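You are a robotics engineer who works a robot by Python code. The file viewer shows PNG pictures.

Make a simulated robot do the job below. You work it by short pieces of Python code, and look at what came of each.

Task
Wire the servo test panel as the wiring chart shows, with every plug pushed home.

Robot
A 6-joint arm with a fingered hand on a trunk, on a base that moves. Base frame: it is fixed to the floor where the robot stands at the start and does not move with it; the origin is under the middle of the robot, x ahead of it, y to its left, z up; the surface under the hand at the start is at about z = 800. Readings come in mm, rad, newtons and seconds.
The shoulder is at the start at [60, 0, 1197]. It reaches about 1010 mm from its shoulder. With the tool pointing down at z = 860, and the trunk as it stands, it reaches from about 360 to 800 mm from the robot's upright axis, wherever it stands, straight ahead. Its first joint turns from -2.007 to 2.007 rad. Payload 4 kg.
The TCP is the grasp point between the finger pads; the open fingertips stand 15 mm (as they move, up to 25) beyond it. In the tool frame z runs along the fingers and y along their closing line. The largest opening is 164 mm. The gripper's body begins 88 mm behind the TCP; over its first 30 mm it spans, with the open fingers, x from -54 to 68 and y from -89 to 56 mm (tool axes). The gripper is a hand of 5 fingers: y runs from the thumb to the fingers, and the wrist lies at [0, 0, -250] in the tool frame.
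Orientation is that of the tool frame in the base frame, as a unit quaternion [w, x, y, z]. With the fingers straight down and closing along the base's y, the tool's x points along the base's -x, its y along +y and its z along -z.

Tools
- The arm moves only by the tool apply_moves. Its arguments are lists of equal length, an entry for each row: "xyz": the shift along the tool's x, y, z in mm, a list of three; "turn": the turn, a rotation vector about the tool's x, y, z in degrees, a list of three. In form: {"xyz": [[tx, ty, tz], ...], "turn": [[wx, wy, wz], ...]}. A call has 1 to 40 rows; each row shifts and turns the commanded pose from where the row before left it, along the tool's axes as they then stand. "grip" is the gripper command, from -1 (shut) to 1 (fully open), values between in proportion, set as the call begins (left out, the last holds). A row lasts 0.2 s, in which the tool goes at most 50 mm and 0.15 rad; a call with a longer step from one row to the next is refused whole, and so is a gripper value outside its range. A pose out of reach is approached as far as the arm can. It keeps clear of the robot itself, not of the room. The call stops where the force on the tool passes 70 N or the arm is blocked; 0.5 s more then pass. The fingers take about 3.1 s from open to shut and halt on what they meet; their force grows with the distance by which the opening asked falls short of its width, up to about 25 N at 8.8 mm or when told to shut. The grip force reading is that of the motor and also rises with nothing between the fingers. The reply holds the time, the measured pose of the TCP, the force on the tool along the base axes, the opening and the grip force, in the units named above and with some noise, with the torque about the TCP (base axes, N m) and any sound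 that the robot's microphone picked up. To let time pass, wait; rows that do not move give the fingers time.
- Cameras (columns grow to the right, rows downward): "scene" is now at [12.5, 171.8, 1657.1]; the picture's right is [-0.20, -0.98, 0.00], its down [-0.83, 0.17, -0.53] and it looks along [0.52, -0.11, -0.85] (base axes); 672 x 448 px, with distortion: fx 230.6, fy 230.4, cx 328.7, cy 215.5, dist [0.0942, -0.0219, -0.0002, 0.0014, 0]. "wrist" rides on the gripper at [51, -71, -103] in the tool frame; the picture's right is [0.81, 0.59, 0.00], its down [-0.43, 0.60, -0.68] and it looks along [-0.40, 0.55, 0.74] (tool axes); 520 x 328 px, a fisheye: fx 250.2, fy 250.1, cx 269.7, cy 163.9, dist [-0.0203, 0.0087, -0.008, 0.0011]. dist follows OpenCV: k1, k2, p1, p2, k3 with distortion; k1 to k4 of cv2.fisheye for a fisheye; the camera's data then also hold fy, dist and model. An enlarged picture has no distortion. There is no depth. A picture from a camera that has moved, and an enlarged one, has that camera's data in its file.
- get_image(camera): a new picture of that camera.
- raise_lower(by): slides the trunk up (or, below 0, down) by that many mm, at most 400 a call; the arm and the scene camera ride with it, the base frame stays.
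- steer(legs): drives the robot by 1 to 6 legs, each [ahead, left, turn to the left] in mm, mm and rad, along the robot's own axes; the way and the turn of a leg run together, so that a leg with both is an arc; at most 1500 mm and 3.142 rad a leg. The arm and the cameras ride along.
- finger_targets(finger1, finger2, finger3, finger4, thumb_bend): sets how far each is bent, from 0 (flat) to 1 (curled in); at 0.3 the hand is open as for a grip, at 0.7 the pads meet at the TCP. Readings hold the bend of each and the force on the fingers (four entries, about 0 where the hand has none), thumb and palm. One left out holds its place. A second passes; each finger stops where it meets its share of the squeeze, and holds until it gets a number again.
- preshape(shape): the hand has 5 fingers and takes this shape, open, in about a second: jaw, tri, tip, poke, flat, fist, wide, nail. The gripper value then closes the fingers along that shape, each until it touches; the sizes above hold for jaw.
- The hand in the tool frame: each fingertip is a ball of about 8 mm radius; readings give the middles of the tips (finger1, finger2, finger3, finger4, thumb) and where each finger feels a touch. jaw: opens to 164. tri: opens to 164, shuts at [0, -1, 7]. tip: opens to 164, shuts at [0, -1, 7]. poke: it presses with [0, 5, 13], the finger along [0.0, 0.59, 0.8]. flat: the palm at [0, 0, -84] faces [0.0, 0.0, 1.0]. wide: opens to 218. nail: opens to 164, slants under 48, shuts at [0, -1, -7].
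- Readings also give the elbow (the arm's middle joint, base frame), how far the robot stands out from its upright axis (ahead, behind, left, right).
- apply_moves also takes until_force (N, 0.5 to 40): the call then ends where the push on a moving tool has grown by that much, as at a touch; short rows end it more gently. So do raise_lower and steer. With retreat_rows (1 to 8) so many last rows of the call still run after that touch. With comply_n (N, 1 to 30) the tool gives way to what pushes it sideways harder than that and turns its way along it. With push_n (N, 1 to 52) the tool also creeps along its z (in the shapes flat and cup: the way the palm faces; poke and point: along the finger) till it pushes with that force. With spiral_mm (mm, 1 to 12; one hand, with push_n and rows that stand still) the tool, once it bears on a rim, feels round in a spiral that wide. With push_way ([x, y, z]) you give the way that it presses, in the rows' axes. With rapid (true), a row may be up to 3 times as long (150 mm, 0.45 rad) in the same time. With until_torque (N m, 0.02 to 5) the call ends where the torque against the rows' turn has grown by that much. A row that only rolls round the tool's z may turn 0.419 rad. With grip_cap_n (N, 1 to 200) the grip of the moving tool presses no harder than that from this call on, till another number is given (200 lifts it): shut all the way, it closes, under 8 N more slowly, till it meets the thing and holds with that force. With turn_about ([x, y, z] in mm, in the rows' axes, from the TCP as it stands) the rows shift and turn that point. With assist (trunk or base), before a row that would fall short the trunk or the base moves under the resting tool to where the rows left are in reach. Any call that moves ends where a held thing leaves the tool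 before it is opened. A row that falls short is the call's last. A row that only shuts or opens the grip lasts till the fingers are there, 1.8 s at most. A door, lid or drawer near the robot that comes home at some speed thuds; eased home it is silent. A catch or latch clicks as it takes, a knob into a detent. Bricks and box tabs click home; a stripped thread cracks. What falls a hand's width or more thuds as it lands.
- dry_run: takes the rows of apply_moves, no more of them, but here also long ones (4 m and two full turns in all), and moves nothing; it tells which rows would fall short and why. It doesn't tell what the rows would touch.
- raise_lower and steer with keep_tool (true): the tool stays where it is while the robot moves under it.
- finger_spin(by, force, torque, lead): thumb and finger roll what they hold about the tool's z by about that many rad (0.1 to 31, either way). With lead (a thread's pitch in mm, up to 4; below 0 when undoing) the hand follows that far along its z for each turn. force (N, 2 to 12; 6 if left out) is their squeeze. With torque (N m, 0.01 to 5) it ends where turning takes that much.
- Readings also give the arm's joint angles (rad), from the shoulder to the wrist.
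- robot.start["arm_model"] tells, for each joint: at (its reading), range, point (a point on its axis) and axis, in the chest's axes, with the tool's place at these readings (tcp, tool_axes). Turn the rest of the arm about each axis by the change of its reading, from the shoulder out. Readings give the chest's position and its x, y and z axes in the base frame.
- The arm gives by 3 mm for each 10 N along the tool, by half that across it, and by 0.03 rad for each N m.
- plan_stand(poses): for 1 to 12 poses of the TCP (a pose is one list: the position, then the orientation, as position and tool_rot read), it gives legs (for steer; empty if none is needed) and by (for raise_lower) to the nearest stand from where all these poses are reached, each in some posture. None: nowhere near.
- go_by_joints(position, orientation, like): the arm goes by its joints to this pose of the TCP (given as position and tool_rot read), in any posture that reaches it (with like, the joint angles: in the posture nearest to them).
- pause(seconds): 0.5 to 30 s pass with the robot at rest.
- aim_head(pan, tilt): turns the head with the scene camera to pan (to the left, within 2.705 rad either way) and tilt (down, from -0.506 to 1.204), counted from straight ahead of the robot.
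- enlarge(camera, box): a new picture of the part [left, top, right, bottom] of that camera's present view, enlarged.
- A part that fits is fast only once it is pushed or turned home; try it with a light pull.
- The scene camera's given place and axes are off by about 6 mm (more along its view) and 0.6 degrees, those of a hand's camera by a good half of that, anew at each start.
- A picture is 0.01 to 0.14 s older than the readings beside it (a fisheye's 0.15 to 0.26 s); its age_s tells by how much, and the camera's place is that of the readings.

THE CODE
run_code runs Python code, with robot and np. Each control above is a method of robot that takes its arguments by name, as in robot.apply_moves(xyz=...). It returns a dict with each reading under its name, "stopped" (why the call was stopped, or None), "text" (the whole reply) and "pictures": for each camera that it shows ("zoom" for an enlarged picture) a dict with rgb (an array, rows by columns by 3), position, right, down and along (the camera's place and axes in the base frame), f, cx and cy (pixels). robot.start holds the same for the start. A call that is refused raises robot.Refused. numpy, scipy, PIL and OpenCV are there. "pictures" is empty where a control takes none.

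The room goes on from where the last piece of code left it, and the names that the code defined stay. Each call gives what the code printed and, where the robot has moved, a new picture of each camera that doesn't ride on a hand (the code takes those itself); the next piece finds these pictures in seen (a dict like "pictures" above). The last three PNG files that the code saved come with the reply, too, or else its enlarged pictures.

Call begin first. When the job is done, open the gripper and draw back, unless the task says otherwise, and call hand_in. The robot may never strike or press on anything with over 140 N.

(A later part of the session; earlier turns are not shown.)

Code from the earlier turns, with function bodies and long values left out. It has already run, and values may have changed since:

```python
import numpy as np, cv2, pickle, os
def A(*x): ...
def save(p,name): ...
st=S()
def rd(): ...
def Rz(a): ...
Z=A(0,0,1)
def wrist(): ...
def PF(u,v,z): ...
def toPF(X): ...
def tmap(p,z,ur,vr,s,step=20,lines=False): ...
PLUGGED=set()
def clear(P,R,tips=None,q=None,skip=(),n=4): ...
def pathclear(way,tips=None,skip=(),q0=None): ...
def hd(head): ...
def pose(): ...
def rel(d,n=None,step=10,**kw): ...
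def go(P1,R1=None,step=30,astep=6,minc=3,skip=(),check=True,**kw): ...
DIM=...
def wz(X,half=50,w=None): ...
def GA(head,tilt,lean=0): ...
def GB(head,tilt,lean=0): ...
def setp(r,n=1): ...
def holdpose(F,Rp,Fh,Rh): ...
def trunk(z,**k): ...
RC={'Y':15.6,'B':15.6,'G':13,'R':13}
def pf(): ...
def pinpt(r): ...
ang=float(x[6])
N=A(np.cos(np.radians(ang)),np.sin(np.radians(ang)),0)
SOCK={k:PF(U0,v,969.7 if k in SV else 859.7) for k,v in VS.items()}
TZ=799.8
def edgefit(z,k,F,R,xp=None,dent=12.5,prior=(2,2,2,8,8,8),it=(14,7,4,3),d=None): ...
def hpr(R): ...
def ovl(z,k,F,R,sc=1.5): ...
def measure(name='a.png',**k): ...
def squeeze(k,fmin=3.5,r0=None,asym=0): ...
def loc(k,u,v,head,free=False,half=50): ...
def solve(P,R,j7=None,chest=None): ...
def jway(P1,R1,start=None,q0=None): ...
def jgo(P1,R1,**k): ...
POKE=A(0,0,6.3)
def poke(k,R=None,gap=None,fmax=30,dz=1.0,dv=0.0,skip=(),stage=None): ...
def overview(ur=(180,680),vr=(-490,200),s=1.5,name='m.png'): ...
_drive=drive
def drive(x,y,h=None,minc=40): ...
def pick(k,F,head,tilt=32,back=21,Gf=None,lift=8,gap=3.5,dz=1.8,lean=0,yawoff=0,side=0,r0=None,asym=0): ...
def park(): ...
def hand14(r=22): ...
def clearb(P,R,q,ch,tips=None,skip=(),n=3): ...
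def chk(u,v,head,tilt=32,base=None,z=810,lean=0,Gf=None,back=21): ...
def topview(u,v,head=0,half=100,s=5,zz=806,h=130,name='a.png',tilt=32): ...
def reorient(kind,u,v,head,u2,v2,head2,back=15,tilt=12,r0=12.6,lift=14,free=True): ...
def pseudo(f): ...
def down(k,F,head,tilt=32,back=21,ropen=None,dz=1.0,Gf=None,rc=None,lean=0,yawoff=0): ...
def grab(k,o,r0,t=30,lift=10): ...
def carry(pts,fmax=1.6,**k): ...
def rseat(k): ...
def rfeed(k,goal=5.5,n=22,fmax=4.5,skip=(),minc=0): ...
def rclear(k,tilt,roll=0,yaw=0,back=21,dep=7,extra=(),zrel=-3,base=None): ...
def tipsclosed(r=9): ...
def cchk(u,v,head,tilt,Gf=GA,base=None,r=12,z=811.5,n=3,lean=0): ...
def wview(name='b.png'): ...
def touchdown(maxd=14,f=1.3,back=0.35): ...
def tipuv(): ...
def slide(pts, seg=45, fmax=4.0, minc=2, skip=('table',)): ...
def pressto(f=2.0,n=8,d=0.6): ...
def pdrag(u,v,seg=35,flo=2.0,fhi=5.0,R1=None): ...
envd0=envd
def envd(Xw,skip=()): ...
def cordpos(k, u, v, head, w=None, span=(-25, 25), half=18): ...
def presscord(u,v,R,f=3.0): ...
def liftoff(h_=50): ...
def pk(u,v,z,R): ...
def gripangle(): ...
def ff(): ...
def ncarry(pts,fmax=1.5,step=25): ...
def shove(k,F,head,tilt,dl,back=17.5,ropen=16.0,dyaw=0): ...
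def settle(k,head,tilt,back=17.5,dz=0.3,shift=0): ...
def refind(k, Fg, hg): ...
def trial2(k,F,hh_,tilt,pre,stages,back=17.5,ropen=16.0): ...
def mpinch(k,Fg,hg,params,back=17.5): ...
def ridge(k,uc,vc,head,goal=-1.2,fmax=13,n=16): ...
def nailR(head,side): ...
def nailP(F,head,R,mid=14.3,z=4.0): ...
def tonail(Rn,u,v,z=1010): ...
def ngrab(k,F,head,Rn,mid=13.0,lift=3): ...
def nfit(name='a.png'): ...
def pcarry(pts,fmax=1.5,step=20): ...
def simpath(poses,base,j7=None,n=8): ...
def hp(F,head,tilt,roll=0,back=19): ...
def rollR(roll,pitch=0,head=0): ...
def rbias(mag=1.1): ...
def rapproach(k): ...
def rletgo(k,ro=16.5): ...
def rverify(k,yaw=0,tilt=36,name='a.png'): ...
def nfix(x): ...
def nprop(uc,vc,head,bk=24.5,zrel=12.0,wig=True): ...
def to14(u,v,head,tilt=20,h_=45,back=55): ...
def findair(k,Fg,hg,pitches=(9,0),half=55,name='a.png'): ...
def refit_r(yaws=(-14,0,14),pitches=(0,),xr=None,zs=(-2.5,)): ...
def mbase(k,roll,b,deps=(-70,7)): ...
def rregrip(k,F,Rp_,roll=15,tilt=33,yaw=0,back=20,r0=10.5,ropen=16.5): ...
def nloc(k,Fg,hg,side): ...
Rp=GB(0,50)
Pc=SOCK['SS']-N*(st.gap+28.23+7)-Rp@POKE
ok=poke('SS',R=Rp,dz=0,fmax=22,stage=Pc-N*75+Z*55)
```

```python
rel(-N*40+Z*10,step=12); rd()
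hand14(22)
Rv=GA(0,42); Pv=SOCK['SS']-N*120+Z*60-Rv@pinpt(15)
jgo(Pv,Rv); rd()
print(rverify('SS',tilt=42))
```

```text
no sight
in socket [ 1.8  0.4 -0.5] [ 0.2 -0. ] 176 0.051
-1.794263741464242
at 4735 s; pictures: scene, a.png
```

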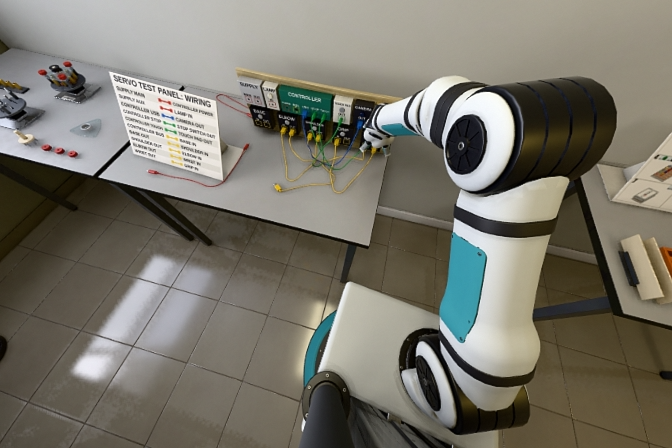

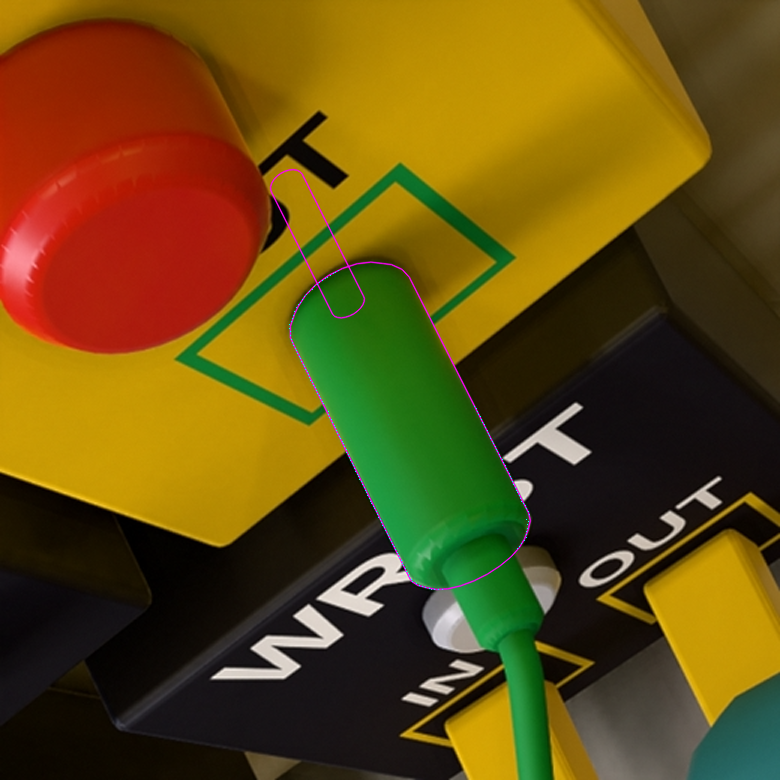

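```python
rel(-N*60+Z*60,step=15); rd()
print(PLUGGED)
for f_ in (overview,park,_drive,topview,tonail,nloc,ngrab,nfit,nfix,pcarry,nprop,nailR,nailP,cchk,pick,down,grab,loc,envd,envd0):
    try: print(f_.__name__,':',pseudo(f_))
    except Exception as e: print(f_.__name__,'ERR',e)
    print('-----')
```

```text
=>t round toPF t ()1 2 [] TZ - 1 ()2 list_app J end_for =>zs =>t swap =>t reraise
  send z0 8 * z0 8 * -1 5 3 ('grip', 'grip_cap_n', 'push_n') ()5 pose ()0 unpack_s =>P, R
  k st =>k Rz ang head + ()1 =>Rp, R .T Rp @ st =>Rh R .T A F ()1 P - @ st =>Fh
  send lis0 (0, 0, -8) list_ext lis1 lift * z0 lift * ()2 rd ()0
  print 'nail' r 'stopped' [] zs st .r 'width' [] st .r 'finger forces' [] st .r .get|self 'touch' ()1 ()6
  min ff ()0 ()1 1 > ret 
-----
nfit :   pose ()0 unpack_s =>P, R st .r 'fingertips' [] =>t, t 4 [] 1 [] t 1 [] 1 [] t 2 [] 1 [] + 2 / + 2 / =>y, t 4 [] 2 [] t 1 [] 2 [] t 2 [] 2 [] + 2 / + 2 / =>zc
  P, R A st .Fh 0 [] y, zc ()3 @ + =>F0, R st .Rh @ =>R0 wz F0, R0 None None sli2 0 tup2 [] 10 * - 55 ()2 =>z
  edgefit z st .k F0, R0 (3, 1, 1, 0.01, 4, 4) ('prior',) ()5 unpack_s =>F1, R1 =>inf
  print 'nfit' np .round|self R .T F1, P - @ 1 ()2 np .round|self hpr R1 ()1 None 2 binary_s 1 ()2 inf 'n' [] round inf 'rms' [] 3 ()2 ()5
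  inf 'n' [] 50 bool(>) JF np .linalg .norm|self F1, F0 - ()1 5 bool(<) JF R .T F1, P - @ st =>Fh R .T R1 @ st =>Rh unroll ()0
  name to_bool JF save ovl z st .k F1, R1 ()4 name ()2 ret None ret None
-----
nfix :   st .r 'fingertips' [] =>t A x, t 4 [] 1 [] t 1 [] 1 [] t 2 [] 1 [] + 2 / + 2 / t 4 [] 2 [] t 1 [] 2 [] t 2 [] 2 [] + 2 / + 2 / 0.5 + ()3 st =>Fh
  hpr pose ()0 1 [] st .Rh @ ()1 =>e pose ()0 1 [] .T Rz ang e 0 [] + ()1 @ st =>Rh ret None
-----
pcarry :   pts get_iter for_iter unpack_s =>u, v =>z, hh_ end_for
  quiet goplug PF u, v z ()3 Rz ang hh_ + ()1 step 5 ('step', 'astep') ()5 =>r rd ()0 toPF st .r 'mean force' [] ()1 =>f
  print u, v z, hh_ tup4 r 'stopped' [] copy to_bool JT '' np .round|self f 1 ()2 ff ()0 np .round|self st .r 'joint angles' [] 5 None binary_s 1 ()2 ()5
  np .linalg .norm|self f ()1 fmax bool(>) JT max ff ()0 ()1 2 bool(<) JT J ret False
  ret True
-----
nprop :   hd head ()1 =>a Rz ang head + ()1 =>Rp PF uc, vc TZ zrel + ()3 a, bk * + =>F0
  wig to_bool JF
  goplug F0 Z 55 * + a 14 * - Rp 12 ('step',) ()3 goplug F0 Z 22 * + a 12 * - Rp 10 0 ('step', 'minc') ()4
  goplug F0 Z 14 * + Rp 6 0 ('step', 'minc') ()4
  quiet goplug F0, Rp 2 False 6 ('step', 'check', 'until_force') ()6 =>r rd ()0 print r 'stopped' [] np .round|self toPF plugpose ()0 0 [] ()1 1 ()2 st .r 'mean force' [] st .r 'finger forces' [] ()4
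  send z0 2 * z0 2 * -0.78 200 ('grip', 'grip_cap_n') ()4 rd ()0 relsure Z 8 * 3 ('step',) ()2 grip -0.66 ()1 relsure Z 35 * 10 ('step',) ()2 rd ()0
  F0 ret 
-----
nailR :   GA head 90 side * - 0 ()2 ret 
-----
nailP :   A F ()1 hd head ()1 mid * - =>C TZ z + C 2 => C, R A 0 -2.5 0 ()3 @ - ret 
-----
cchk :   base JNN A st .r 'chest position' [] ()1 J A base ()1 =>ch
  Gf head, tilt lean ()3 =>R PF u, v z ()3 R pinpt 9 ()1 @ - =>P solve P, R ch ('chest',) ()3 unpack_s =>m, q
  q JNN ret None
  round m 2 ()2 clearb P, R q, ch tipsclosed r ()1 ('table',) n ('skip', 'n') ()7 np .round|self q 1 ()2 tup3 ret 
-----
pick :   swap
  Gf copy to_bool JT GA =>Gf hd head ()1 =>a, Gf head, yawoff + tilt, lean ()3 =>Rg A F ()1 a, back * - np .cross|self Z a ()2 side * + =>G TZ 10.5 + G 2 =>
  setp RC k [] gap + ()1 G Rg pinpt RC k [] ()1 @ - =>Pg
  go Pg Z 22 * + Rg ()2 quiet go Pg Z 4.5 * + Rg False 5 4 ('check', 'step', 'until_force') ()6
  quiet rel Z neg 10 * 0.8 1.5 ('step', 'until_force') ()4 =>r tipsw ()0 get_iter t swap lis0 swap get_iter for_iter =>t toPF t ()1 2 [] list_app J end_for swap =>t 0 None 3 sli3 [] =>zs print 'touch z' np .round|self zs 1 ()2 pf ()0 ' ' ('end',) ()4 swap =>t reraise
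  min zs ()1 TZ 12.5 + bool(>) JF print 'stands on something' ()1 ret False
  relsure Z dz * ()1 rd ()0 wz A F ()1 a 8 * - 55 ()2 st =>z0
  squeeze k 2.5 r0, asym ('r0', 'asym') ()4 to_bool JT ret False
  pose ()0 unpack_s =>P =>R k st =>k R .T Rz ang head + ()1 @ st =>Rh pinpt RC k [] ()1 st .Rh A back 0 0 ()3 @ + R .T Z @ TZ DIM k [] 'H' [] 2 / + P R pinpt RC k [] ()1 @ + 2 [] - * + st =>Fh
  rel Z lift * 4 ('step',) ()2 rd ()0
  min pf ()0 ()1 1.5 bool(<) JF print 'lost it' ()1 ret False
  measure ()0 fs (1, 4) ()1 min pf ()0 ()1 1.5 > ret 
-----
down :   swap
  Gf copy to_bool JT GA =>Gf, rc copy to_bool JT RC k [] =>rc, ropen copy to_bool JT rc 3.6 + =>ropen
  hd head ()1 =>a, Gf head, yawoff + tilt, lean ()3 =>Rg
  A F ()1 a, back * - =>G TZ 10.5 + G 2 =>
  setp ropen ()1
  G, Rg pinpt rc ()1 @ - =>Pg
  go Pg Z 22 * + Rg ()2 quiet go Pg Z 4.5 * + Rg False 5 4 ('check', 'step', 'until_force') ()6
  quiet rel Z neg 10 * 0.8 1.5 ('step', 'until_force') ()4
  tipsw ()0 get_iter t swap lis0 swap get_iter for_iter =>t toPF t ()1 2 [] list_app J end_for swap =>t 0 4 3 sli3 [] =>zs print 'touch z' np .round|self zs 1 ()2 pf ()0 ' ' ('end',) ()4 swap =>t reraise
  min zs ()1 TZ 12.8 + bool(>) JF print 'stands on something' ()1 ret None
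  relsure Z 1.5 * ()1 rd ()0
  wz A F ()1 a 10 * - 55 ()2 =>z z st =>z0
  edgefit z k, F Rz ang head + ()1 (3, 3, 1.5, 1, 3, 4) ('prior',) ()5 unpack_s =>F_ =>R_ =>inf
  pose ()0 unpack_s =>P =>R R_ .T F_ P R pinpt rc ()1 @ + - @ =>d print 'pre' d inf 'n' [] inf 'rms' [] ()4
  inf 'n' [] 70 bool(<) JT np .linalg .norm|self F_ F - ()1 5 bool(>) JF
  A F ()1 =>F_ Rz ang head + ()1 =>R_ np .zeros|self 3 ()1 =>c J
  a np .clip|self d 0 [] back - -3 3 ()3 * np .cross|self Z a ()2 np .clip|self d 1 [] 0.5 - -2 2 ()3 * + =>c
  relsure c Z dz 1.5 - * + 2 0 ('n', 'filt') ()3
  F_ R_ tup2 ret 
-----
grab :   setp r0 ()1 fst t ()1 rd ()0 fst t ()1
  pose ()0 unpack_s =>P, R k st =>k R .T o 1 [] @ st =>Rh R .T o 0 [] P - @ st =>Fh
  relsure Z lift * 3 ('step',) ()2 rd ()0 fst t ()1 rd ()0 fst t ()1
  measure ()0 ret 
-----
loc :   wz PF u, v TZ DIM k [] 'H' [] 2 / + ()3 hd head ()1 12 * - half ()2 =>z quiet locate k, u v, head False z lis1 ('zs',) ()7 unpack_s =>F, hd_ =>im
  edgefit z, k F Rz ang hd_ + ()1 free to_bool JF (5, 5, 5, 10, 10, 10) J (5, 5, 0.3, 0.5, 0.5, 10) ('prior',) ()5 unpack_s =>F, Rp_ =>inf hpr Rp_ ()1 =>e
  print 'loc' toPF F ()1 e, inf 'n' [] inf 'rms' [] ()5 F float e 0 [] ()1 ovl z, k F, Rp_ 1.0 ()5 tup3 ret 
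-----
envd :   envd0 Xw, skip ()2 =>D
  'chart' D contains JT 'foot' D contains JF
  A Xw ()1 CH 'piv' [] - CH 'd' [] - Rz CH 'a' [] ()1 @ CH 'piv' [] + =>X2
  envd0 X2 () ()2 =>D2
  ('chart', 'foot') get_iter for_iter =>k_ end_for
  k_, D contains JT J D2, k_ [] D, k_ => J
  D ret 
-----
envd :   swap swap
  np .stack|self Xw N @ Xw L @ Xw None None sli2 2 tup2 [] lis3 1 ()2 =>X U0 623.0 - =>du vs 'BUS' ()1 68.3 + =>dv, X A du, dv 0 ()3 - =>X
  boxd X (185, -490, 770) (826, 2000, 800) ()3 boxd X (655, -457, 800) (672, 181, 1058) ()3 boxd X (623, -452, 946) (655, 165, 1041) ()3 boxd X (623, -440, 838) (655, 152, 931) ()3 835 X None None sli2 0 tup2 [] - ('table', 'board', 'upper', 'lower', 'wall') con5 =>D
  lis0 (('lamp', 34, 1007, 9), ('tp', -257.6, 1008, 4.5), ('cam', -337.4, 1008, 10.5), ('stop', -417.3, 1008, 12.5)) list_ext (106, -18.5, -143, -267.6, -392.3) get_iter v swap lis0 swap get_iter for_iter =>v 'knob' v 898 7 tup4 list_app J end_for swap =>v + get_iter for_iter unpack_s =>k, v =>zz, pr end_for swap =>v reraise
  boxd X 623 pr - v 11 - zz 11 - tup3 623 v 11 + zz 11 + tup3 ()3 =>d np .minimum|self D .get|self k, d ()2 d ()2 D, k => J
  np .radians|self 30 ()1 =>a, X A 325 0 800 ()3 - =>c np .stack|self c None None sli2 0 tup2 [] np .cos|self a ()1 * c None None sli2 2 tup2 [] np .sin|self a ()1 * - c None None sli2 1 tup2 [] c None None sli2 0 tup2 [] np .sin|self a ()1 * c None None sli2 2 tup2 [] np .cos|self a ()1 * + lis3 1 ()2 =>Xc
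  boxd Xc (-3, 135, 0) (5, 562, 303) ()3 D 'chart' =>
  boxd X (325, 137, 800) (514, 562, 804) ()3 D 'foot' =>
  PLUGGED get_iter for_iter =>k end_for
  toPF SOCK k [] ()1 A du, dv 0 ()3 - =>s, k RECT contains JF (9.5, 6.5) J (6.5, 6.5) unpack_s =>hw =>hh
  boxd X, s A 29 hw hh ()3 - s A 0 hw hh ()3 + ()3 D 'plug' k + => J
  D .items|self ()0 get_iter k v swap map0 swap get_iter for_iter unpack_s =>k, v k, skip contains JT J k, v map_add J end_for swap =>v =>k ret  swap =>v =>k reraise
-----
at 4737 s; pictures: scene
```

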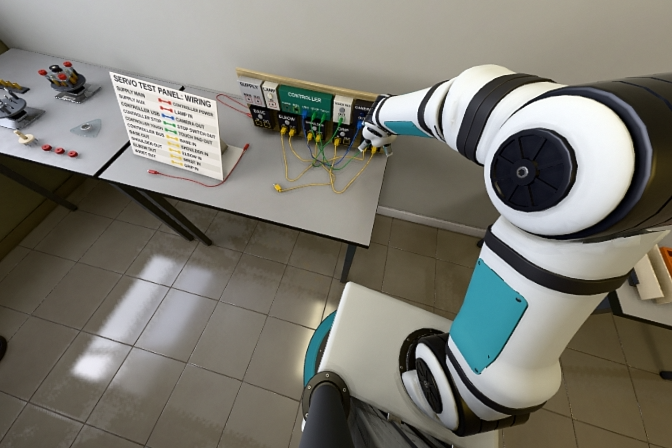

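```python
for f_ in (overview,park,_drive,topview,tonail,nloc,ngrab):
    try: print(f_.__name__,':',pseudo(f_))
    except Exception as e: print(f_.__name__,'ERR',e)
    print('-----')
print(toPF(pose()[0]))
```

```text
overview :   swap
  scene ()0 =>sc proj sc, ur get_iter u v swap lis0 swap get_iter for_iter =>u, vr get_iter get_iter for_iter =>v PF u, v 800 ()3 list_app J end_for J end_for swap =>v =>u ()2 =>uv max uv None None sli2 0 tup2 [] .min|self ()0 0 ()2 max uv None None sli2 1 tup2 [] .min|self ()0 25 - 0 ()2 min uv None None sli2 0 tup2 [] .max|self ()0 672 ()2 min uv None None sli2 1 tup2 [] .max|self ()0 448 ()2 lis4 =>b swap =>v =>u reraise
  zoom 'scene' b ()2 =>z tmap z 804 ur, vr s 50 True ()7 =>img save img, name ()2 z ret 
-----
park :   rel N neg 40 * Z 70 * + 20 ('step',) ()2 st .r 'robot x, y, heading' [] unpack_s =>X, Y =>H toPF X, Y 0 tup3 ()1 =>b
  jgo PF b 0 [] 500 + b 1 [] 440 - 1100 ()3 GA -20 30 ()2 ()2 ret None
-----
drive :   st .r 'robot x, y, heading' [] unpack_s =>X, Y =>H A x, X - y, Y - ()2 =>d np .cos|self H ()1 np .sin|self H ()1 =>s_, c
  upd robot .steer|self float c, d 0 [] * s_, d 1 [] * + ()1 float s_ neg d 0 [] * c, d 1 [] * + ()1 0.0 lis3 lis1 ('legs',) ()1 ()1 =>r
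  h JN r 'stopped' [] to_bool JT upd robot .steer|self 0 0 float np .radians|self h ()1 r 'robot x, y, heading' [] 2 [] - ()1 lis3 lis1 ('legs',) ()1 ()1 =>r
  print 'drive' r 'stopped' [] r 'robot x, y, heading' [] ()3 rd ()0 resync ()0 r ret 
-----
topview :   GA head, tilt ()2 =>R PF u, v TZ h + ()3 R pinpt 15 ()1 @ - hd head ()1 75 * - np .cross|self Z hd head ()1 ()2 25 * + =>P jgo P, R ()2 rd ()0
  wz PF u, v zz ()3 min 160 half 250 * h 120 + / 1.35 * ()2 ()2 =>z save tmap z, zz u, half - u, half + tup2 v, half - v, half + tup2 s 10 False ()7 name ()2 z ret 
-----
tonail :   pose ()0 unpack_s =>P0, R0
  P0 2 [] z 60 - bool(<) JF go A P0 0 [] P0 1 [] z 40 - ()3 PF min 0 440 toPF P0 ()1 0 [] - ()2 0 0 ()3 + R0 ()2
  jgo PF u, v z ()3 Rn ()2 shape 'nail' ()1 grip -0.72 ()1 rd ()0 ret None
-----
nloc :   nailR hg, side ()2 =>Rn go nailP Fg, hg Rn ()3 Z 40 * + Rn A -26 8 0 ()3 @ + Rn ()2 rd ()0
  wz A Fg ()1 hd hg ()1 13 * - 55 ()2 =>z onz z gblob z, k ()2 TZ 6.5 + ()3 =>X None =>best
  (0, -15, 15, -30, 30) get_iter for_iter =>dh end_for
  edgefit z, k X hd hg, dh + ()1 14 * + Rz ang hg + dh + ()1 (5, 5, 0.3, 0.01, 1, 10) (24, 14, 7, 4, 3) ('prior', 'it') ()6 unpack_s =>F1, R1 =>inf
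  best JN inf 'n' [] 1000 inf 'rms' [] * - best 0 [] bool(>) JF inf 'n' [] 1000 inf 'rms' [] * - F1, R1 inf tup4 =>best
  inf 'n' [] 200 bool(>) JT J inf 'rms' [] 0.05 bool(<) JT J J
  best unpack_s =>_, F1 =>R1, inf save ovl z, k F1, R1 ()4 'b.png' ()2
  unit F1, z 'position' [] - ()1 =>d, F1 d TZ 6.5 + F1 2 [] - * d 2 [] / + =>F1
  print 'nloc' np .round|self toPF F1 ()1 1 ()2 np .round|self hpr R1 ()1 None 2 binary_s 1 ()2 inf 'n' [] round inf 'rms' [] 3 ()2 ()5 F1 hpr R1 ()1 0 [] inf 'n' [] tup3 ret 
-----
ngrab :   swap
  nailP F, head Rn, mid ()4 =>Pn
  go Pn Z 14 * + Rn 8 ('table',) ('step', 'skip') ()4 quiet go Pn, Rn 3 False 4 ('step', 'check', 'until_force') ()6 =>r
  send z0 6 * z0 6 * 3 ('push_n',) ()3 tipsw ()0 get_iter t swap lis0 swap get_iter for_iter =>t round toPF t ()1 2 [] TZ - 1 ()2 list_app J end_for =>zs =>t swap =>t reraise
  send z0 8 * z0 8 * -1 5 3 ('grip', 'grip_cap_n', 'push_n') ()5 pose ()0 unpack_s =>P, R
  k st =>k Rz ang head + ()1 =>Rp, R .T Rp @ st =>Rh R .T A F ()1 P - @ st =>Fh
  send lis0 (0, 0, -8) list_ext lis1 lift * z0 lift * ()2 rd ()0
  print 'nail' r 'stopped' [] zs st .r 'width' [] st .r 'finger forces' [] st .r .get|self 'touch' ()1 ()6
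  min ff ()0 ()1 1 > ret 
-----
[ 483.47 -415.75 1056.8 ]
at 4737 s; pictures: none, as the robot has not moved
```

```python
trunk(1400)
print(toPF(pose()[0]))
drive(-128,-100,0)
z=overview(ur=(180,830),vr=(-490,500),s=1.2)
print(st.r.get('reach'),[k for k in st.r])
```

```text
trunk None [-126.2, -639.8, 1396.9]
[ 483.63 -415.68 1311.98]
drive None [-122.4, -116.8, 0.0]
None ['stopped', 'text', 'time', 'position', 'tool_rot', 'ft_force', 'mean force', 'wrist_torque', 'width', 'grip_force', 'shape', 'bend', 'finger forces', 'fingertips', 'joint angles', 'elbow', 'trunk travel left (down, up)', 'robot x, y, heading', 'stands out', 'chest position', 'chest axes', 'head pan, tilt', 'pictures']
at 4745 s; pictures: scene, m.png
```

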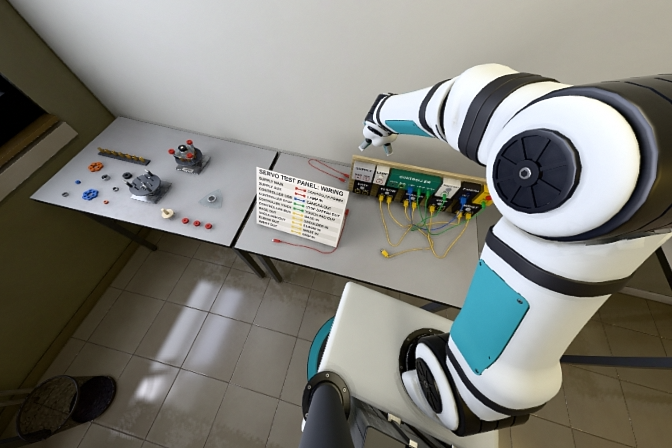

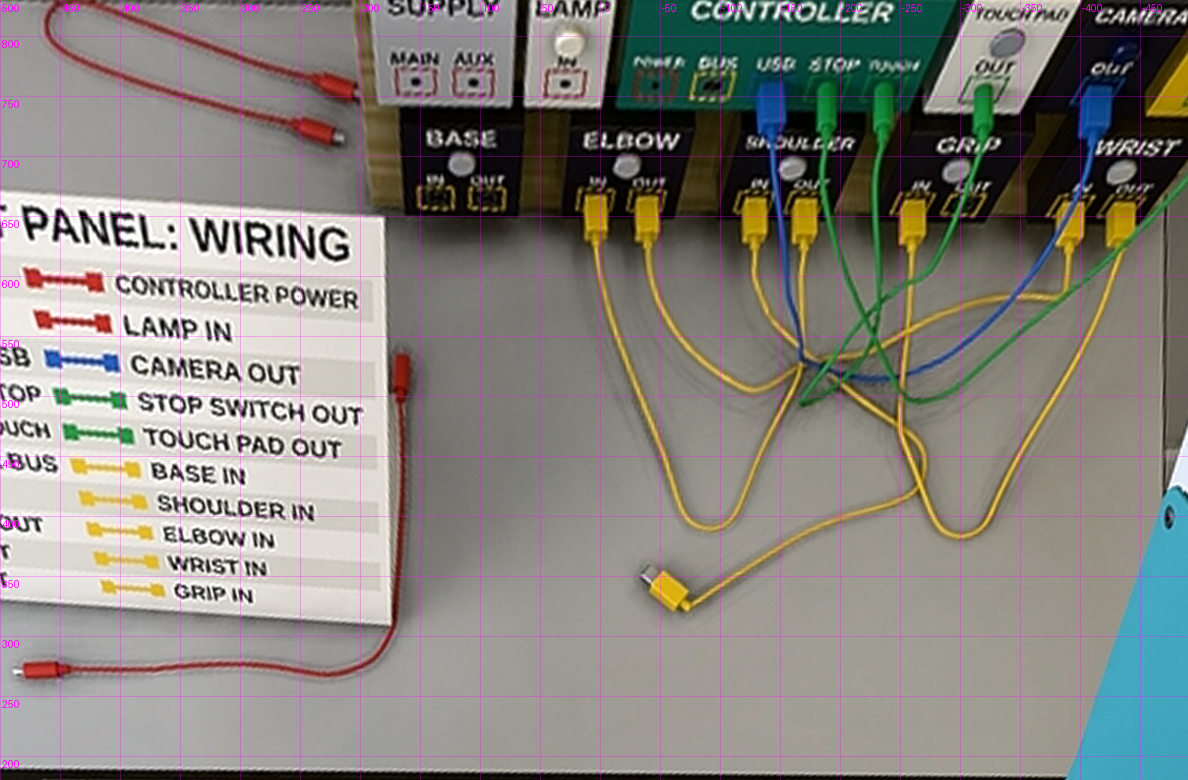

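```python
for t in (0,8,15,25,32):
    for b in ([120,50,1400],[120,150,1400],[120,240,1400]):
        r_=chk(744,-76,87,tilt=t,base=b,z=810,back=15); print(t,b,r_[0],np.round(r_[1],1) if r_[1] is not None else None,r_[2])
print(st.r['stands out'],st.r['trunk travel left (down, up)'])
print(pseudo(clearb)); print(pseudo(reorient))
```

```text
0 [120, 50, 1400] 0.94 [0.1 1.4 0.  1.2 0.  0.5 1.4] [(1.3, 'table', 'f4l2'), (10.9, 'board', 'f4l0'), (20.9, 'wall', 'cam')]
0 [120, 150, 1400] 0.88 [0.3 1.5 0.  1.1 0.  0.5 1.2] [(1.3, 'table', 'f4l2'), (10.9, 'board', 'f4l0'), (20.9, 'wall', 'cam')]
0 [120, 240, 1400] 0.77 [0.4 1.6 0.  0.9 0.  0.6 1.1] [(1.3, 'table', 'f4l2'), (10.9, 'board', 'f4l0'), (20.9, 'wall', 'cam')]
8 [120, 50, 1400] 0.87 [0.2 1.5 0.  1.2 0.3 0.5 1.1] [(1.6, 'table', 'f4l2'), (10.6, 'board', 'f4l0'), (21.8, 'wall', 'cam')]
8 [120, 150, 1400] 0.77 [0.3 1.5 0.  1.1 0.2 0.6 1. ] [(1.6, 'table', 'f4l2'), (10.6, 'board', 'f4l0'), (21.8, 'wall', 'cam')]
8 [120, 240, 1400] 0.63 [0.5 1.6 0.  0.8 0.2 0.8 0.9] [(1.6, 'table', 'f4l2'), (7.0, 'board', 'forearm'), (21.8, 'wall', 'cam')]
15 [120, 50, 1400] 0.78 [0.2 1.5 0.  1.1 0.4 0.6 0.9] [(1.9, 'table', 'f4l2'), (7.9, 'board', 'forearm'), (22.6, 'wall', 'cam')]
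15 [120, 150, 1400] 0.65 [0.4 1.6 0.  1.  0.3 0.8 0.9] [(1.9, 'table', 'f4l2'), (4.1, 'board', 'forearm'), (22.6, 'wall', 'cam')]
15 [120, 240, 1400] 0.46 [0.5 1.7 0.  0.6 0.3 1.  0.8] [(-3.0, 'board', 'forearm'), (1.9, 'table', 'f4l2'), (21.0, 'upper', 'forearm')]
25 [120, 50, 1400] 0.6 [0.3 1.6 0.  1.  0.6 0.8 0.8] [(-6.9, 'board', 'forearm'), (2.3, 'table', 'f4l2'), (17.1, 'upper', 'forearm')]
25 [120, 150, 1400] 0.43 [0.4 1.7 0.  0.8 0.5 1.  0.8] [(-12.4, 'board', 'forearm'), (2.3, 'table', 'f4l2'), (11.5, 'upper', 'forearm')]
25 [120, 240, 1400] -9 None None
32 [120, 50, 1400] 0.46 [0.3 1.6 0.  0.9 0.6 1.  0.7] [(-17.9, 'board', 'forearm'), (0.0, 'table', 'f2l1'), (4.9, 'upper', 'forearm')]
32 [120, 150, 1400] 0.24 [0.5 1.8 0.  0.5 0.5 1.2 0.7] [(-24.5, 'board', 'forearm'), (-2.7, 'upper', 'forearm'), (0.0, 'table', 'f2l1')]
32 [120, 240, 1400] -9 None None
[680.0, 348.0, 331.0, 313.0] [-925.0, 65.0]
  push_exc copy pop_exce reraise
  st .r 'chest position' [] =>old list ch ()1 st .r 'chest position' =>
  clear P, R tips, q skip, n ()6
  old st .r 'chest position' => ret  old st .r 'chest position' => reraise
  GB head, tilt ()2 =>R PF u, v TZ 55 + ()3 hd head ()1 30 * - R pinpt 15 ()1 @ - =>P pose ()0 0 [] =>P0
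  abs Rot .from_matrix|self pose ()0 1 [] .T R @ ()1 .magnitude|self ()0 ()1 0.7 bool(>) JF
  P0 2 [] TZ 110 + bool(<) JF rel Z TZ 110 + P0 2 [] - * 15 ('step',) ()2
  jgo P Z 60 * + R ()2
  jgo P, R ()2 rd ()0 loc kind, u v, head free ('free',) ()5 unpack_s =>F, head =>im save im 'b.png' ()2
  pick kind, F head, tilt back GB r0 1.0 ('tilt', 'back', 'Gf', 'r0', 'dz') ()8 =>ok
  ok to_bool JF place u2, v2 head2 45 lift ('up_', 'via') ()5 rd ()0 loc kind, u2 v2, head2 True ('free',) ()5 unpack_s =>F, head =>im save im 'c.png' ()2
  F, head tup2 ret
at 4745 s; pictures: none, as the robot has not moved
```

```python
jgo(A([-122+560,-117-50,1230.]),GA(87,5)); rd()
print(st.r['joint angles'])
drive(120,50,0)
jgo(PF(748,-110,1130),GA(87,5)); rd(); print(clear(*pose())[:3])
w=wview()
```

```text
[0.14, 0.393, 0.0, 1.869, 0.106, 0.901, 1.312]
drive None [118.6, 47.4, 0.001]
[(16.0, 'wall', 'cam'), (75.4, 'board', 'f4l2'), (99.3, 'upper', 'f4l2')]
at 4760 s; pictures: scene, b.png
```

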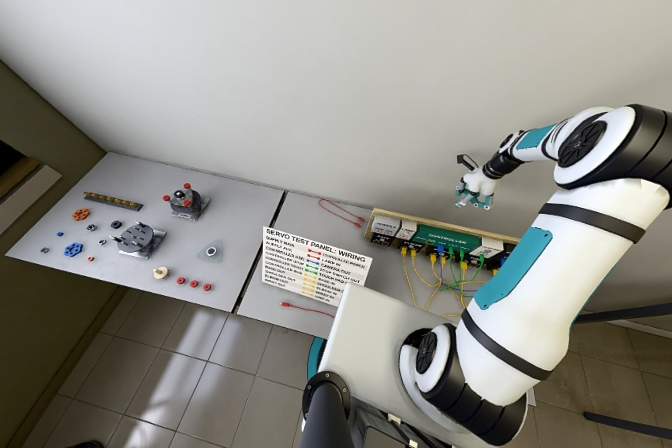

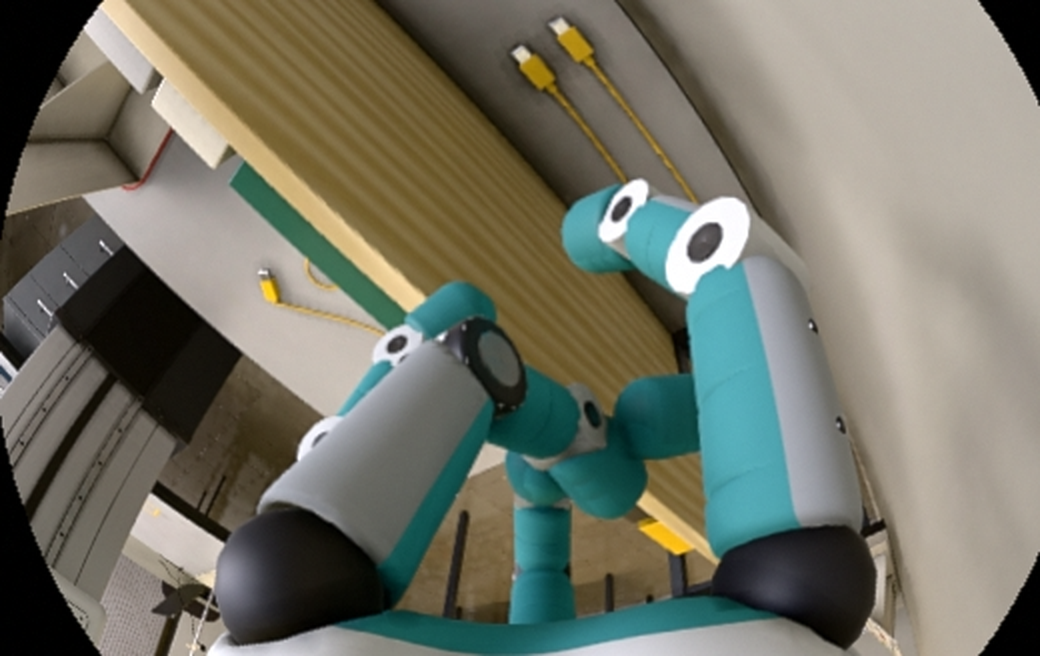

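```python
setp(17); rd()
F,hh_,im=loc('Y',744,-76,87,half=30); save(im,'a.png')
Rg=GA(87,5)
P=PF(746,-120,870)
print(pathclear([pose(),(PF(744,-120,1080),Rg),(P,Rg)]))
print(RC,DIM['Y'])
```

```text
loc [665.88 -80.99 806.25] [89.92 -0.   -0.  ] 23 0.02
{'q': array([0.19, 1.32, 0.  , 1.3 , 0.16, 0.55, 1.19]), 'margin': 0.61, 'err': 0.0, 'dq': 0.05, 'clear': (12.2, 'board', 'f4l0')}
{'Y': 15.6, 'B': 15.6, 'G': 13.6, 'R': 13.6} {'L': 27.95, 'W': 16.85, 'H': 12.9, 'Lm': 12.3, 'Wm': 12, 'Hm': 8, 'round': False}
at 4761 s; pictures: scene, a.png
```

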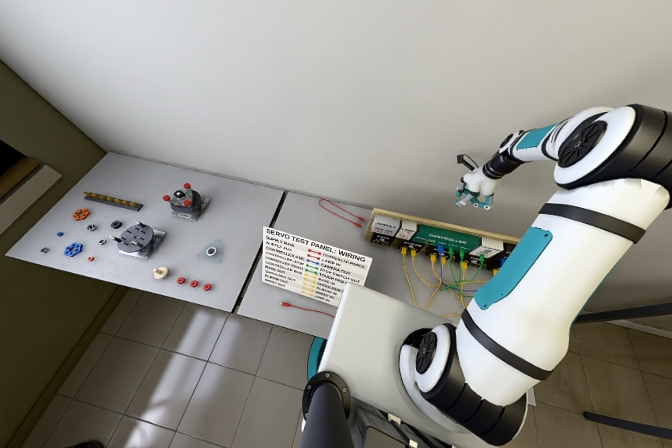

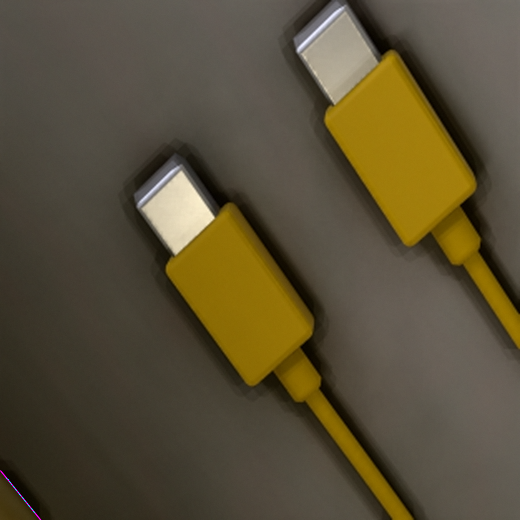

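```python
def eloc(k,u,v,head,half=45,free=False,name='a.png',dhs=(0,-10,10),zc=None):
    zc=TZ+DIM[k]['H']/2 if zc is None else zc
    z=wz(PF(u,v,zc)-hd(head)*12,half); best=None
    for dh in dhs:
        F1,R1,inf=edgefit(z,k,PF(u,v,zc),Rz(ang+head+dh),prior=(5,5,5,10,10,10) if free else (5,5,0.3,0.5,0.5,10),it=(24,14,7,4,3))
        sc=inf['n']-1000*inf['rms']
        if best is None or sc>best[0]: best=(sc,F1,R1,inf)
        if inf['n']>200 and inf['rms']<0.05: break
    _,F1,R1,inf=best
    save(ovl(z,k,F1,R1,1.0),name); print('eloc',np.round(toPF(F1),1),np.round(hpr(R1),1),inf['n'],round(inf['rms'],3))
    return F1,float(hpr(R1)[0]),R1
go(PF(744,-120,1080),Rg,step=20); go(PF(745,-120,880),Rg,step=20); rd()
print(st.r['mean force'],clear(*pose())[:3])
F,hh_,_=eloc('Y',744,-76,87)
```

```text
[-0.02, -0.25, 0.26] [(12.8, 'board', 'f4l0'), (19.5, 'wall', 'cam'), (29.8, 'lower', 'f4l0')]
eloc [737.9 -73.9 806.3] [89.8  0.   0.2] 264 0.014
at 4766 s; pictures: scene, a.png
```

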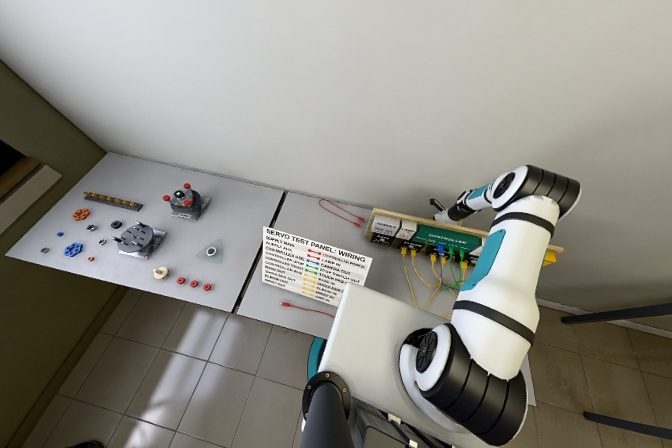

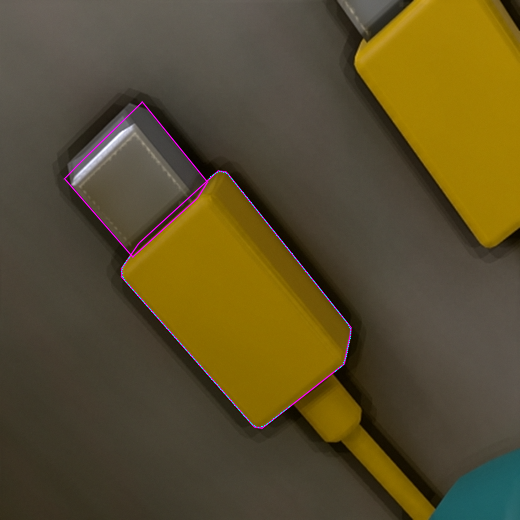

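```python
w=wrist()
save(tmap(w,799.8,(640,860),(-200,60),4,10,False),'a.png')
print(pseudo(tmap))
```

```text
vr 1 [] neg vr 0 [] neg tup2 =>a, ur 1 [] neg ur 0 [] neg tup2 =>b
  grid rectify p Z z * L neg N neg a, b s ()7 a, b s, step -1 -1 lines ('lines',) ()8 ret
at 4766 s; pictures: a.png
```

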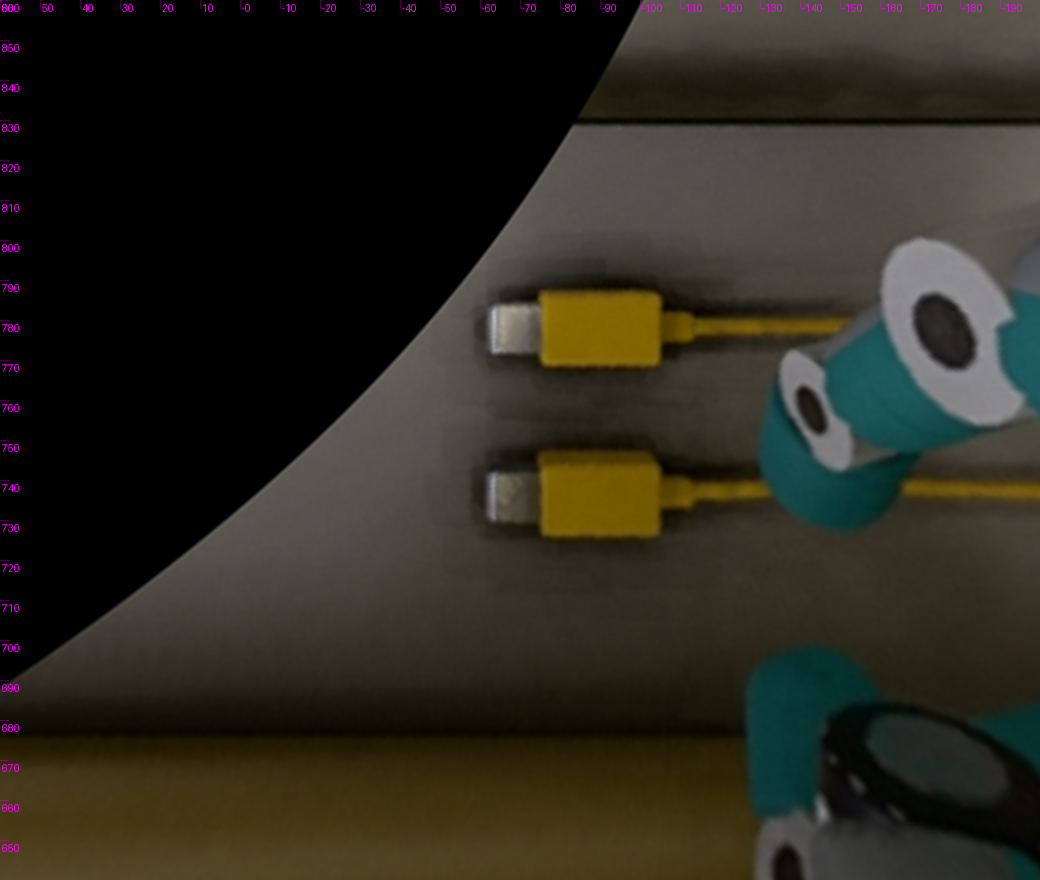

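```python
setp(18.5); rd()
for tilt in (0,5,10):
  for lean in (-2,0,2):
    Rg=GA(89.8,tilt,lean); G=F-hd(89.8)*15; G[2]=TZ+10.5
    P=G-Rg@pinpt(15.6); m,q=solve(P,Rg)
    print(tilt,lean,round(m,2),clear(P,Rg,None,q,skip=('table',))[:2], np.round([toPF(P+Rg@A(st.r['fingertips'][i]))[2] for i in (0,3)],1))
print(pseudo(squeeze)); print(pseudo(measure))
```

```text
0 -2 1.01 [(0.0, 'board', 'wrist'), (20.5, 'lower', 'f4l0')] [810.7 809.4]
0 0 0.95 [(4.8, 'board', 'f4l0'), (21.8, 'lower', 'f4l0')] [810.1 810. ]
0 2 0.9 [(6.3, 'board', 'f4l0'), (23.3, 'lower', 'f4l0')] [809.5 810.6]
5 -2 0.97 [(-0.2, 'board', 'wrist'), (20.4, 'lower', 'f4l0')] [810.8 809.5]
5 0 0.91 [(4.8, 'board', 'f4l0'), (21.8, 'lower', 'f4l0')] [810.2 810.1]
5 2 0.85 [(6.3, 'board', 'f4l0'), (23.3, 'lower', 'f4l0')] [809.6 810.7]
10 -2 0.9 [(-0.5, 'board', 'wrist'), (19.4, 'upper', 'wrist')] [810.9 809.5]
10 0 0.85 [(4.8, 'board', 'f4l0'), (21.8, 'lower', 'f4l0')] [810.3 810.2]
10 2 0.8 [(6.3, 'board', 'f4l0'), (23.3, 'lower', 'f4l0')] [809.6 810.8]
  r0 copy to_bool JT RC k [] 2.4 - =>rr
  range 4 ()1 get_iter for_iter =>i end_for
  setf rr, asym - rr, asym + ('f1', 'f4') ()2
  min pf ()0 ()1 fmin bool(>) JF J
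  rr 1.0 -= =>rr J
  print 'squeeze r=%.1f' rr % ' ' ('end',) ()2 fs (1, 4) ()1 min pf ()0 ()1 1.5 > ret 
  hand_fit () map0 k dict_mer ()1 unpack_s =>F, Rp_ print 'plug' toPF F ()1 'hpr' hpr Rp_ ()1 'from pinch' st .rel 'n' st .inf 'n' [] st .inf 'rms' [] 'F' pf ()0 ()11
  ovl st .z st .k F, Rp_ ()4 =>im
  name to_bool JF save im, name ()2
  im ret
at 4767 s; pictures: scene
```

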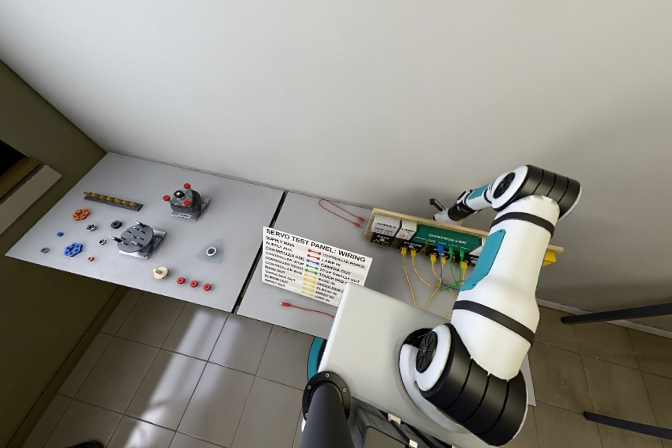

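```python
o=down('Y',F,89.8,tilt=5,back=14,ropen=18.5,lean=2,dz=0.5)
print(st.r['mean force'],st.r['touch'])
save(ovl(st.z0,'Y',o[0],o[1],1.0),'a.png')
```

```text
touch z [810.1 810.1] (0.7, 0.0) pre [13.73  0.77 -4.88] 204 0.021
Traceback (most recent call last):
  File "code494", line 2, in <module>
    print(st.r['mean force'],st.r['touch'])
          ~~~~^^^^^^^^^^^^^^
KeyError: 'mean force'
at 4775 s; pictures: scene, 10314_zoom.png
```

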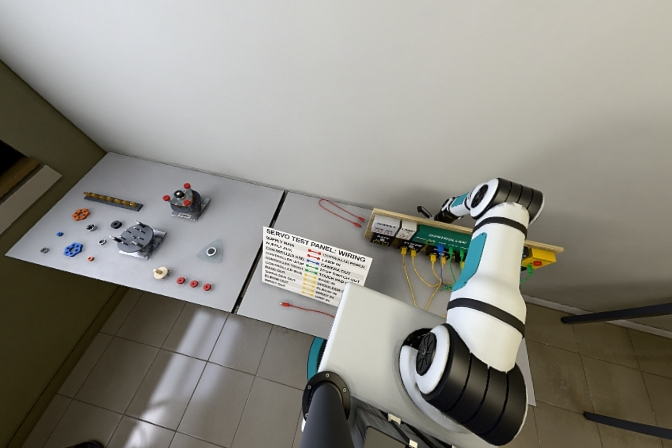

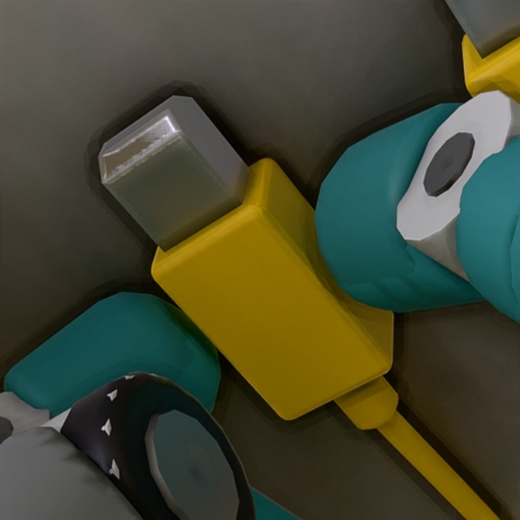

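```python
rd(); grab('Y',o,12.3,t=5,lift=10); print(pf(),gripangle())
```

```text
[8.0, 0.0, 0.1, 8.1] [15.8 30.6 37.4] [-15.7  30.4  37.3] [12.6, -2.8, 8.2] [-13.9, -2.8, 8.0] [-0.34, 0.58, 1.87]
[7.8, 0.0, 0.1, 8.0] [15.8 30.6 37.4] [-15.7  30.4  37.3] [13.7, -3.7, 7.9] [-13.9, -2.8, 8.0] [-0.34, 0.87, 2.48]
[7.3, 0.0, 0.0, 7.4] [15.8 30.6 37.4] [-15.7  30.4  37.3] [13.7, -3.7, 7.9] [-13.9, -2.8, 8.0] [0.14, 0.11, -0.27]
[7.4, 0.0, 0.0, 7.4] [15.8 30.6 37.4] [-15.7  30.4  37.3] [13.7, -3.7, 7.9] [-13.9, -2.8, 8.0] [-0.28, -0.34, -0.26]
plug [736.81 -76.68 813.16] hpr [90.09  1.03 -0.46] from pinch [13.31  0.58 -5.47] n 76 0.032 F (7.4, 7.4)
(7.4, 7.4) [-2.0, 10.0]
at 4779 s; pictures: scene, a.png
```

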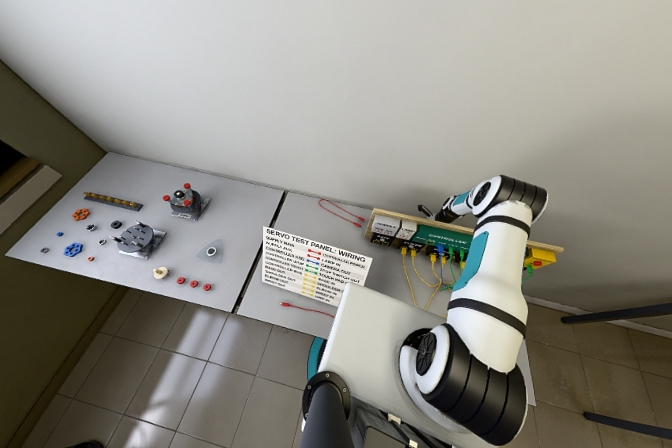

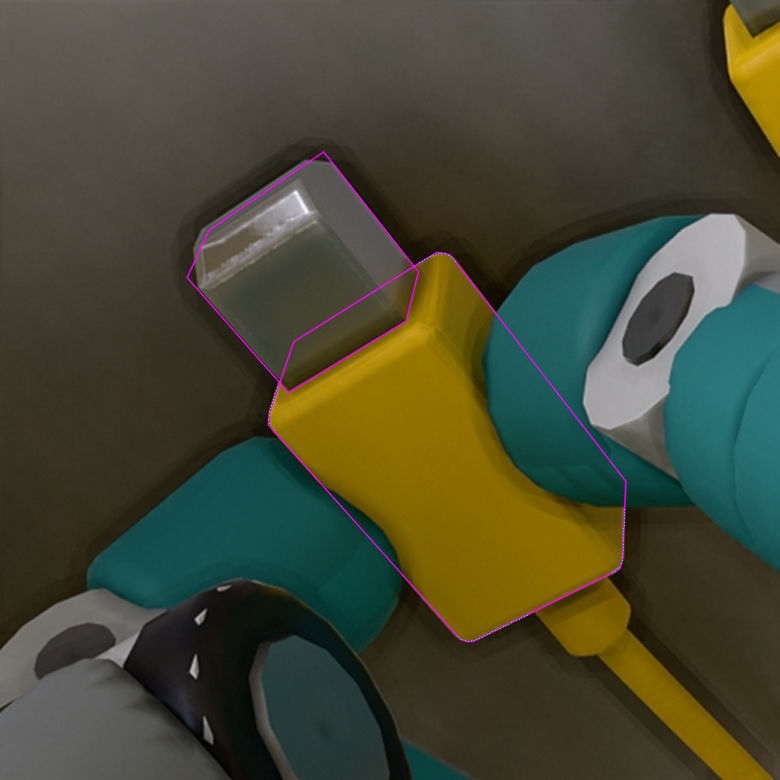

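```python
ok=carry([(744,-85,860,90,0),(746,-110,1000,90,0),(746,-130,1120,90,0)])
w=wview()
for b in ([118,47,1455],):
    for pts in ([(746,-130,1120,90),(746,-130,1390,90),(746,-540,1390,90),(480,-540,1390,90),(400,-200,1390,90)],[(746,-130,1390,90),(746,260,1390,90),(560,260,1390,90),(560,60,1390,90)]):
        print(simpath([holdpose(PF(u,v,z_),Rz(ang+h_),st.Fh,st.Rh) for u,v,z_,h_ in pts],b))
```

```text
(744, -85, 860, 90, 0) F [-0.2  0.2 -0.1] (7.3, 7.4)
(746, -110, 1000, 90, 0) F [-0.2 -0.1  0. ] (7.5, 7.4)
(746, -130, 1120, 90, 0) F [ 0.1 -0.1  0.2] (7.4, 7.4)
([(0.08, np.float64(0.07), np.float64(0.9)), (-9, np.float64(0.55), np.float64(1.37)), (-9, np.float64(0.41), np.float64(1.7)), (-1.85, np.float64(0.26), np.float64(2.33))], array([ 0.8,  2.1,  0. , -1.8,  0.2,  3. ,  0.9]))
([(0.11, np.float64(0.08), np.float64(1.25)), (0.19, np.float64(0.1), np.float64(1.08)), (0.25, np.float64(0.06), np.float64(1.08))], array([-0.1, -0.1,  0. ,  2.1,  0.1,  1.1,  1.5]))
at 4787 s; pictures: scene, b.png
```

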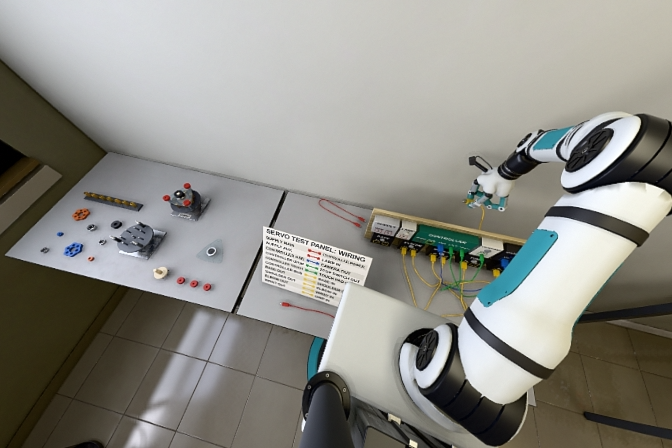

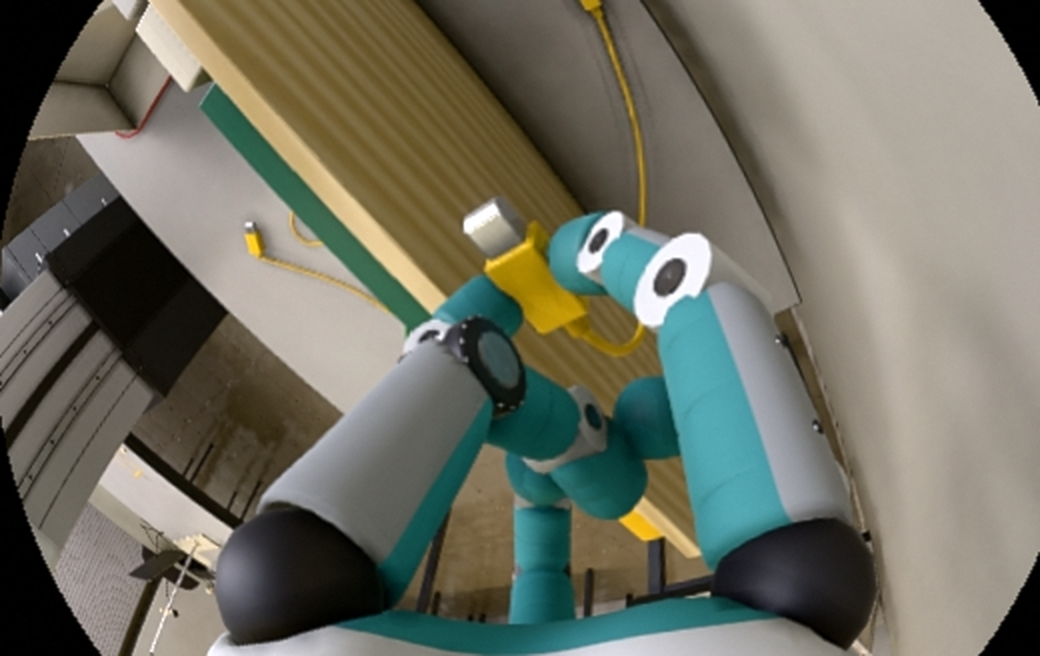

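```python
trunk(1455)
ok=carry([(746,-100,1250,90,0),(746,-70,1320,90,0),(746,-40,1385,90,0),(746,60,1385,90,0)])
robot.pause(seconds=2); rd(); print(st.r['joint angles'])
w=wview()
```

```text
trunk None [120.1, 51.7, 1452.4]
(746, -100, 1250, 90, 0) F [-0.  0. -0.] (7.4, 7.3)
(746, -70, 1320, 90, 0) F [-0.2 -0.1  0.2] (7.4, 7.4)
(746, -40, 1385, 90, 0) F [-0.2 -0.1 -0.1] (7.3, 7.3)
(746, 60, 1385, 90, 0) F [-0.2  0.4 -0. ] (7.5, 7.4)
[-0.08, 0.428, 0.0, 1.513, 0.112, 1.248, 1.508]
at 4804 s; pictures: scene, b.png
```

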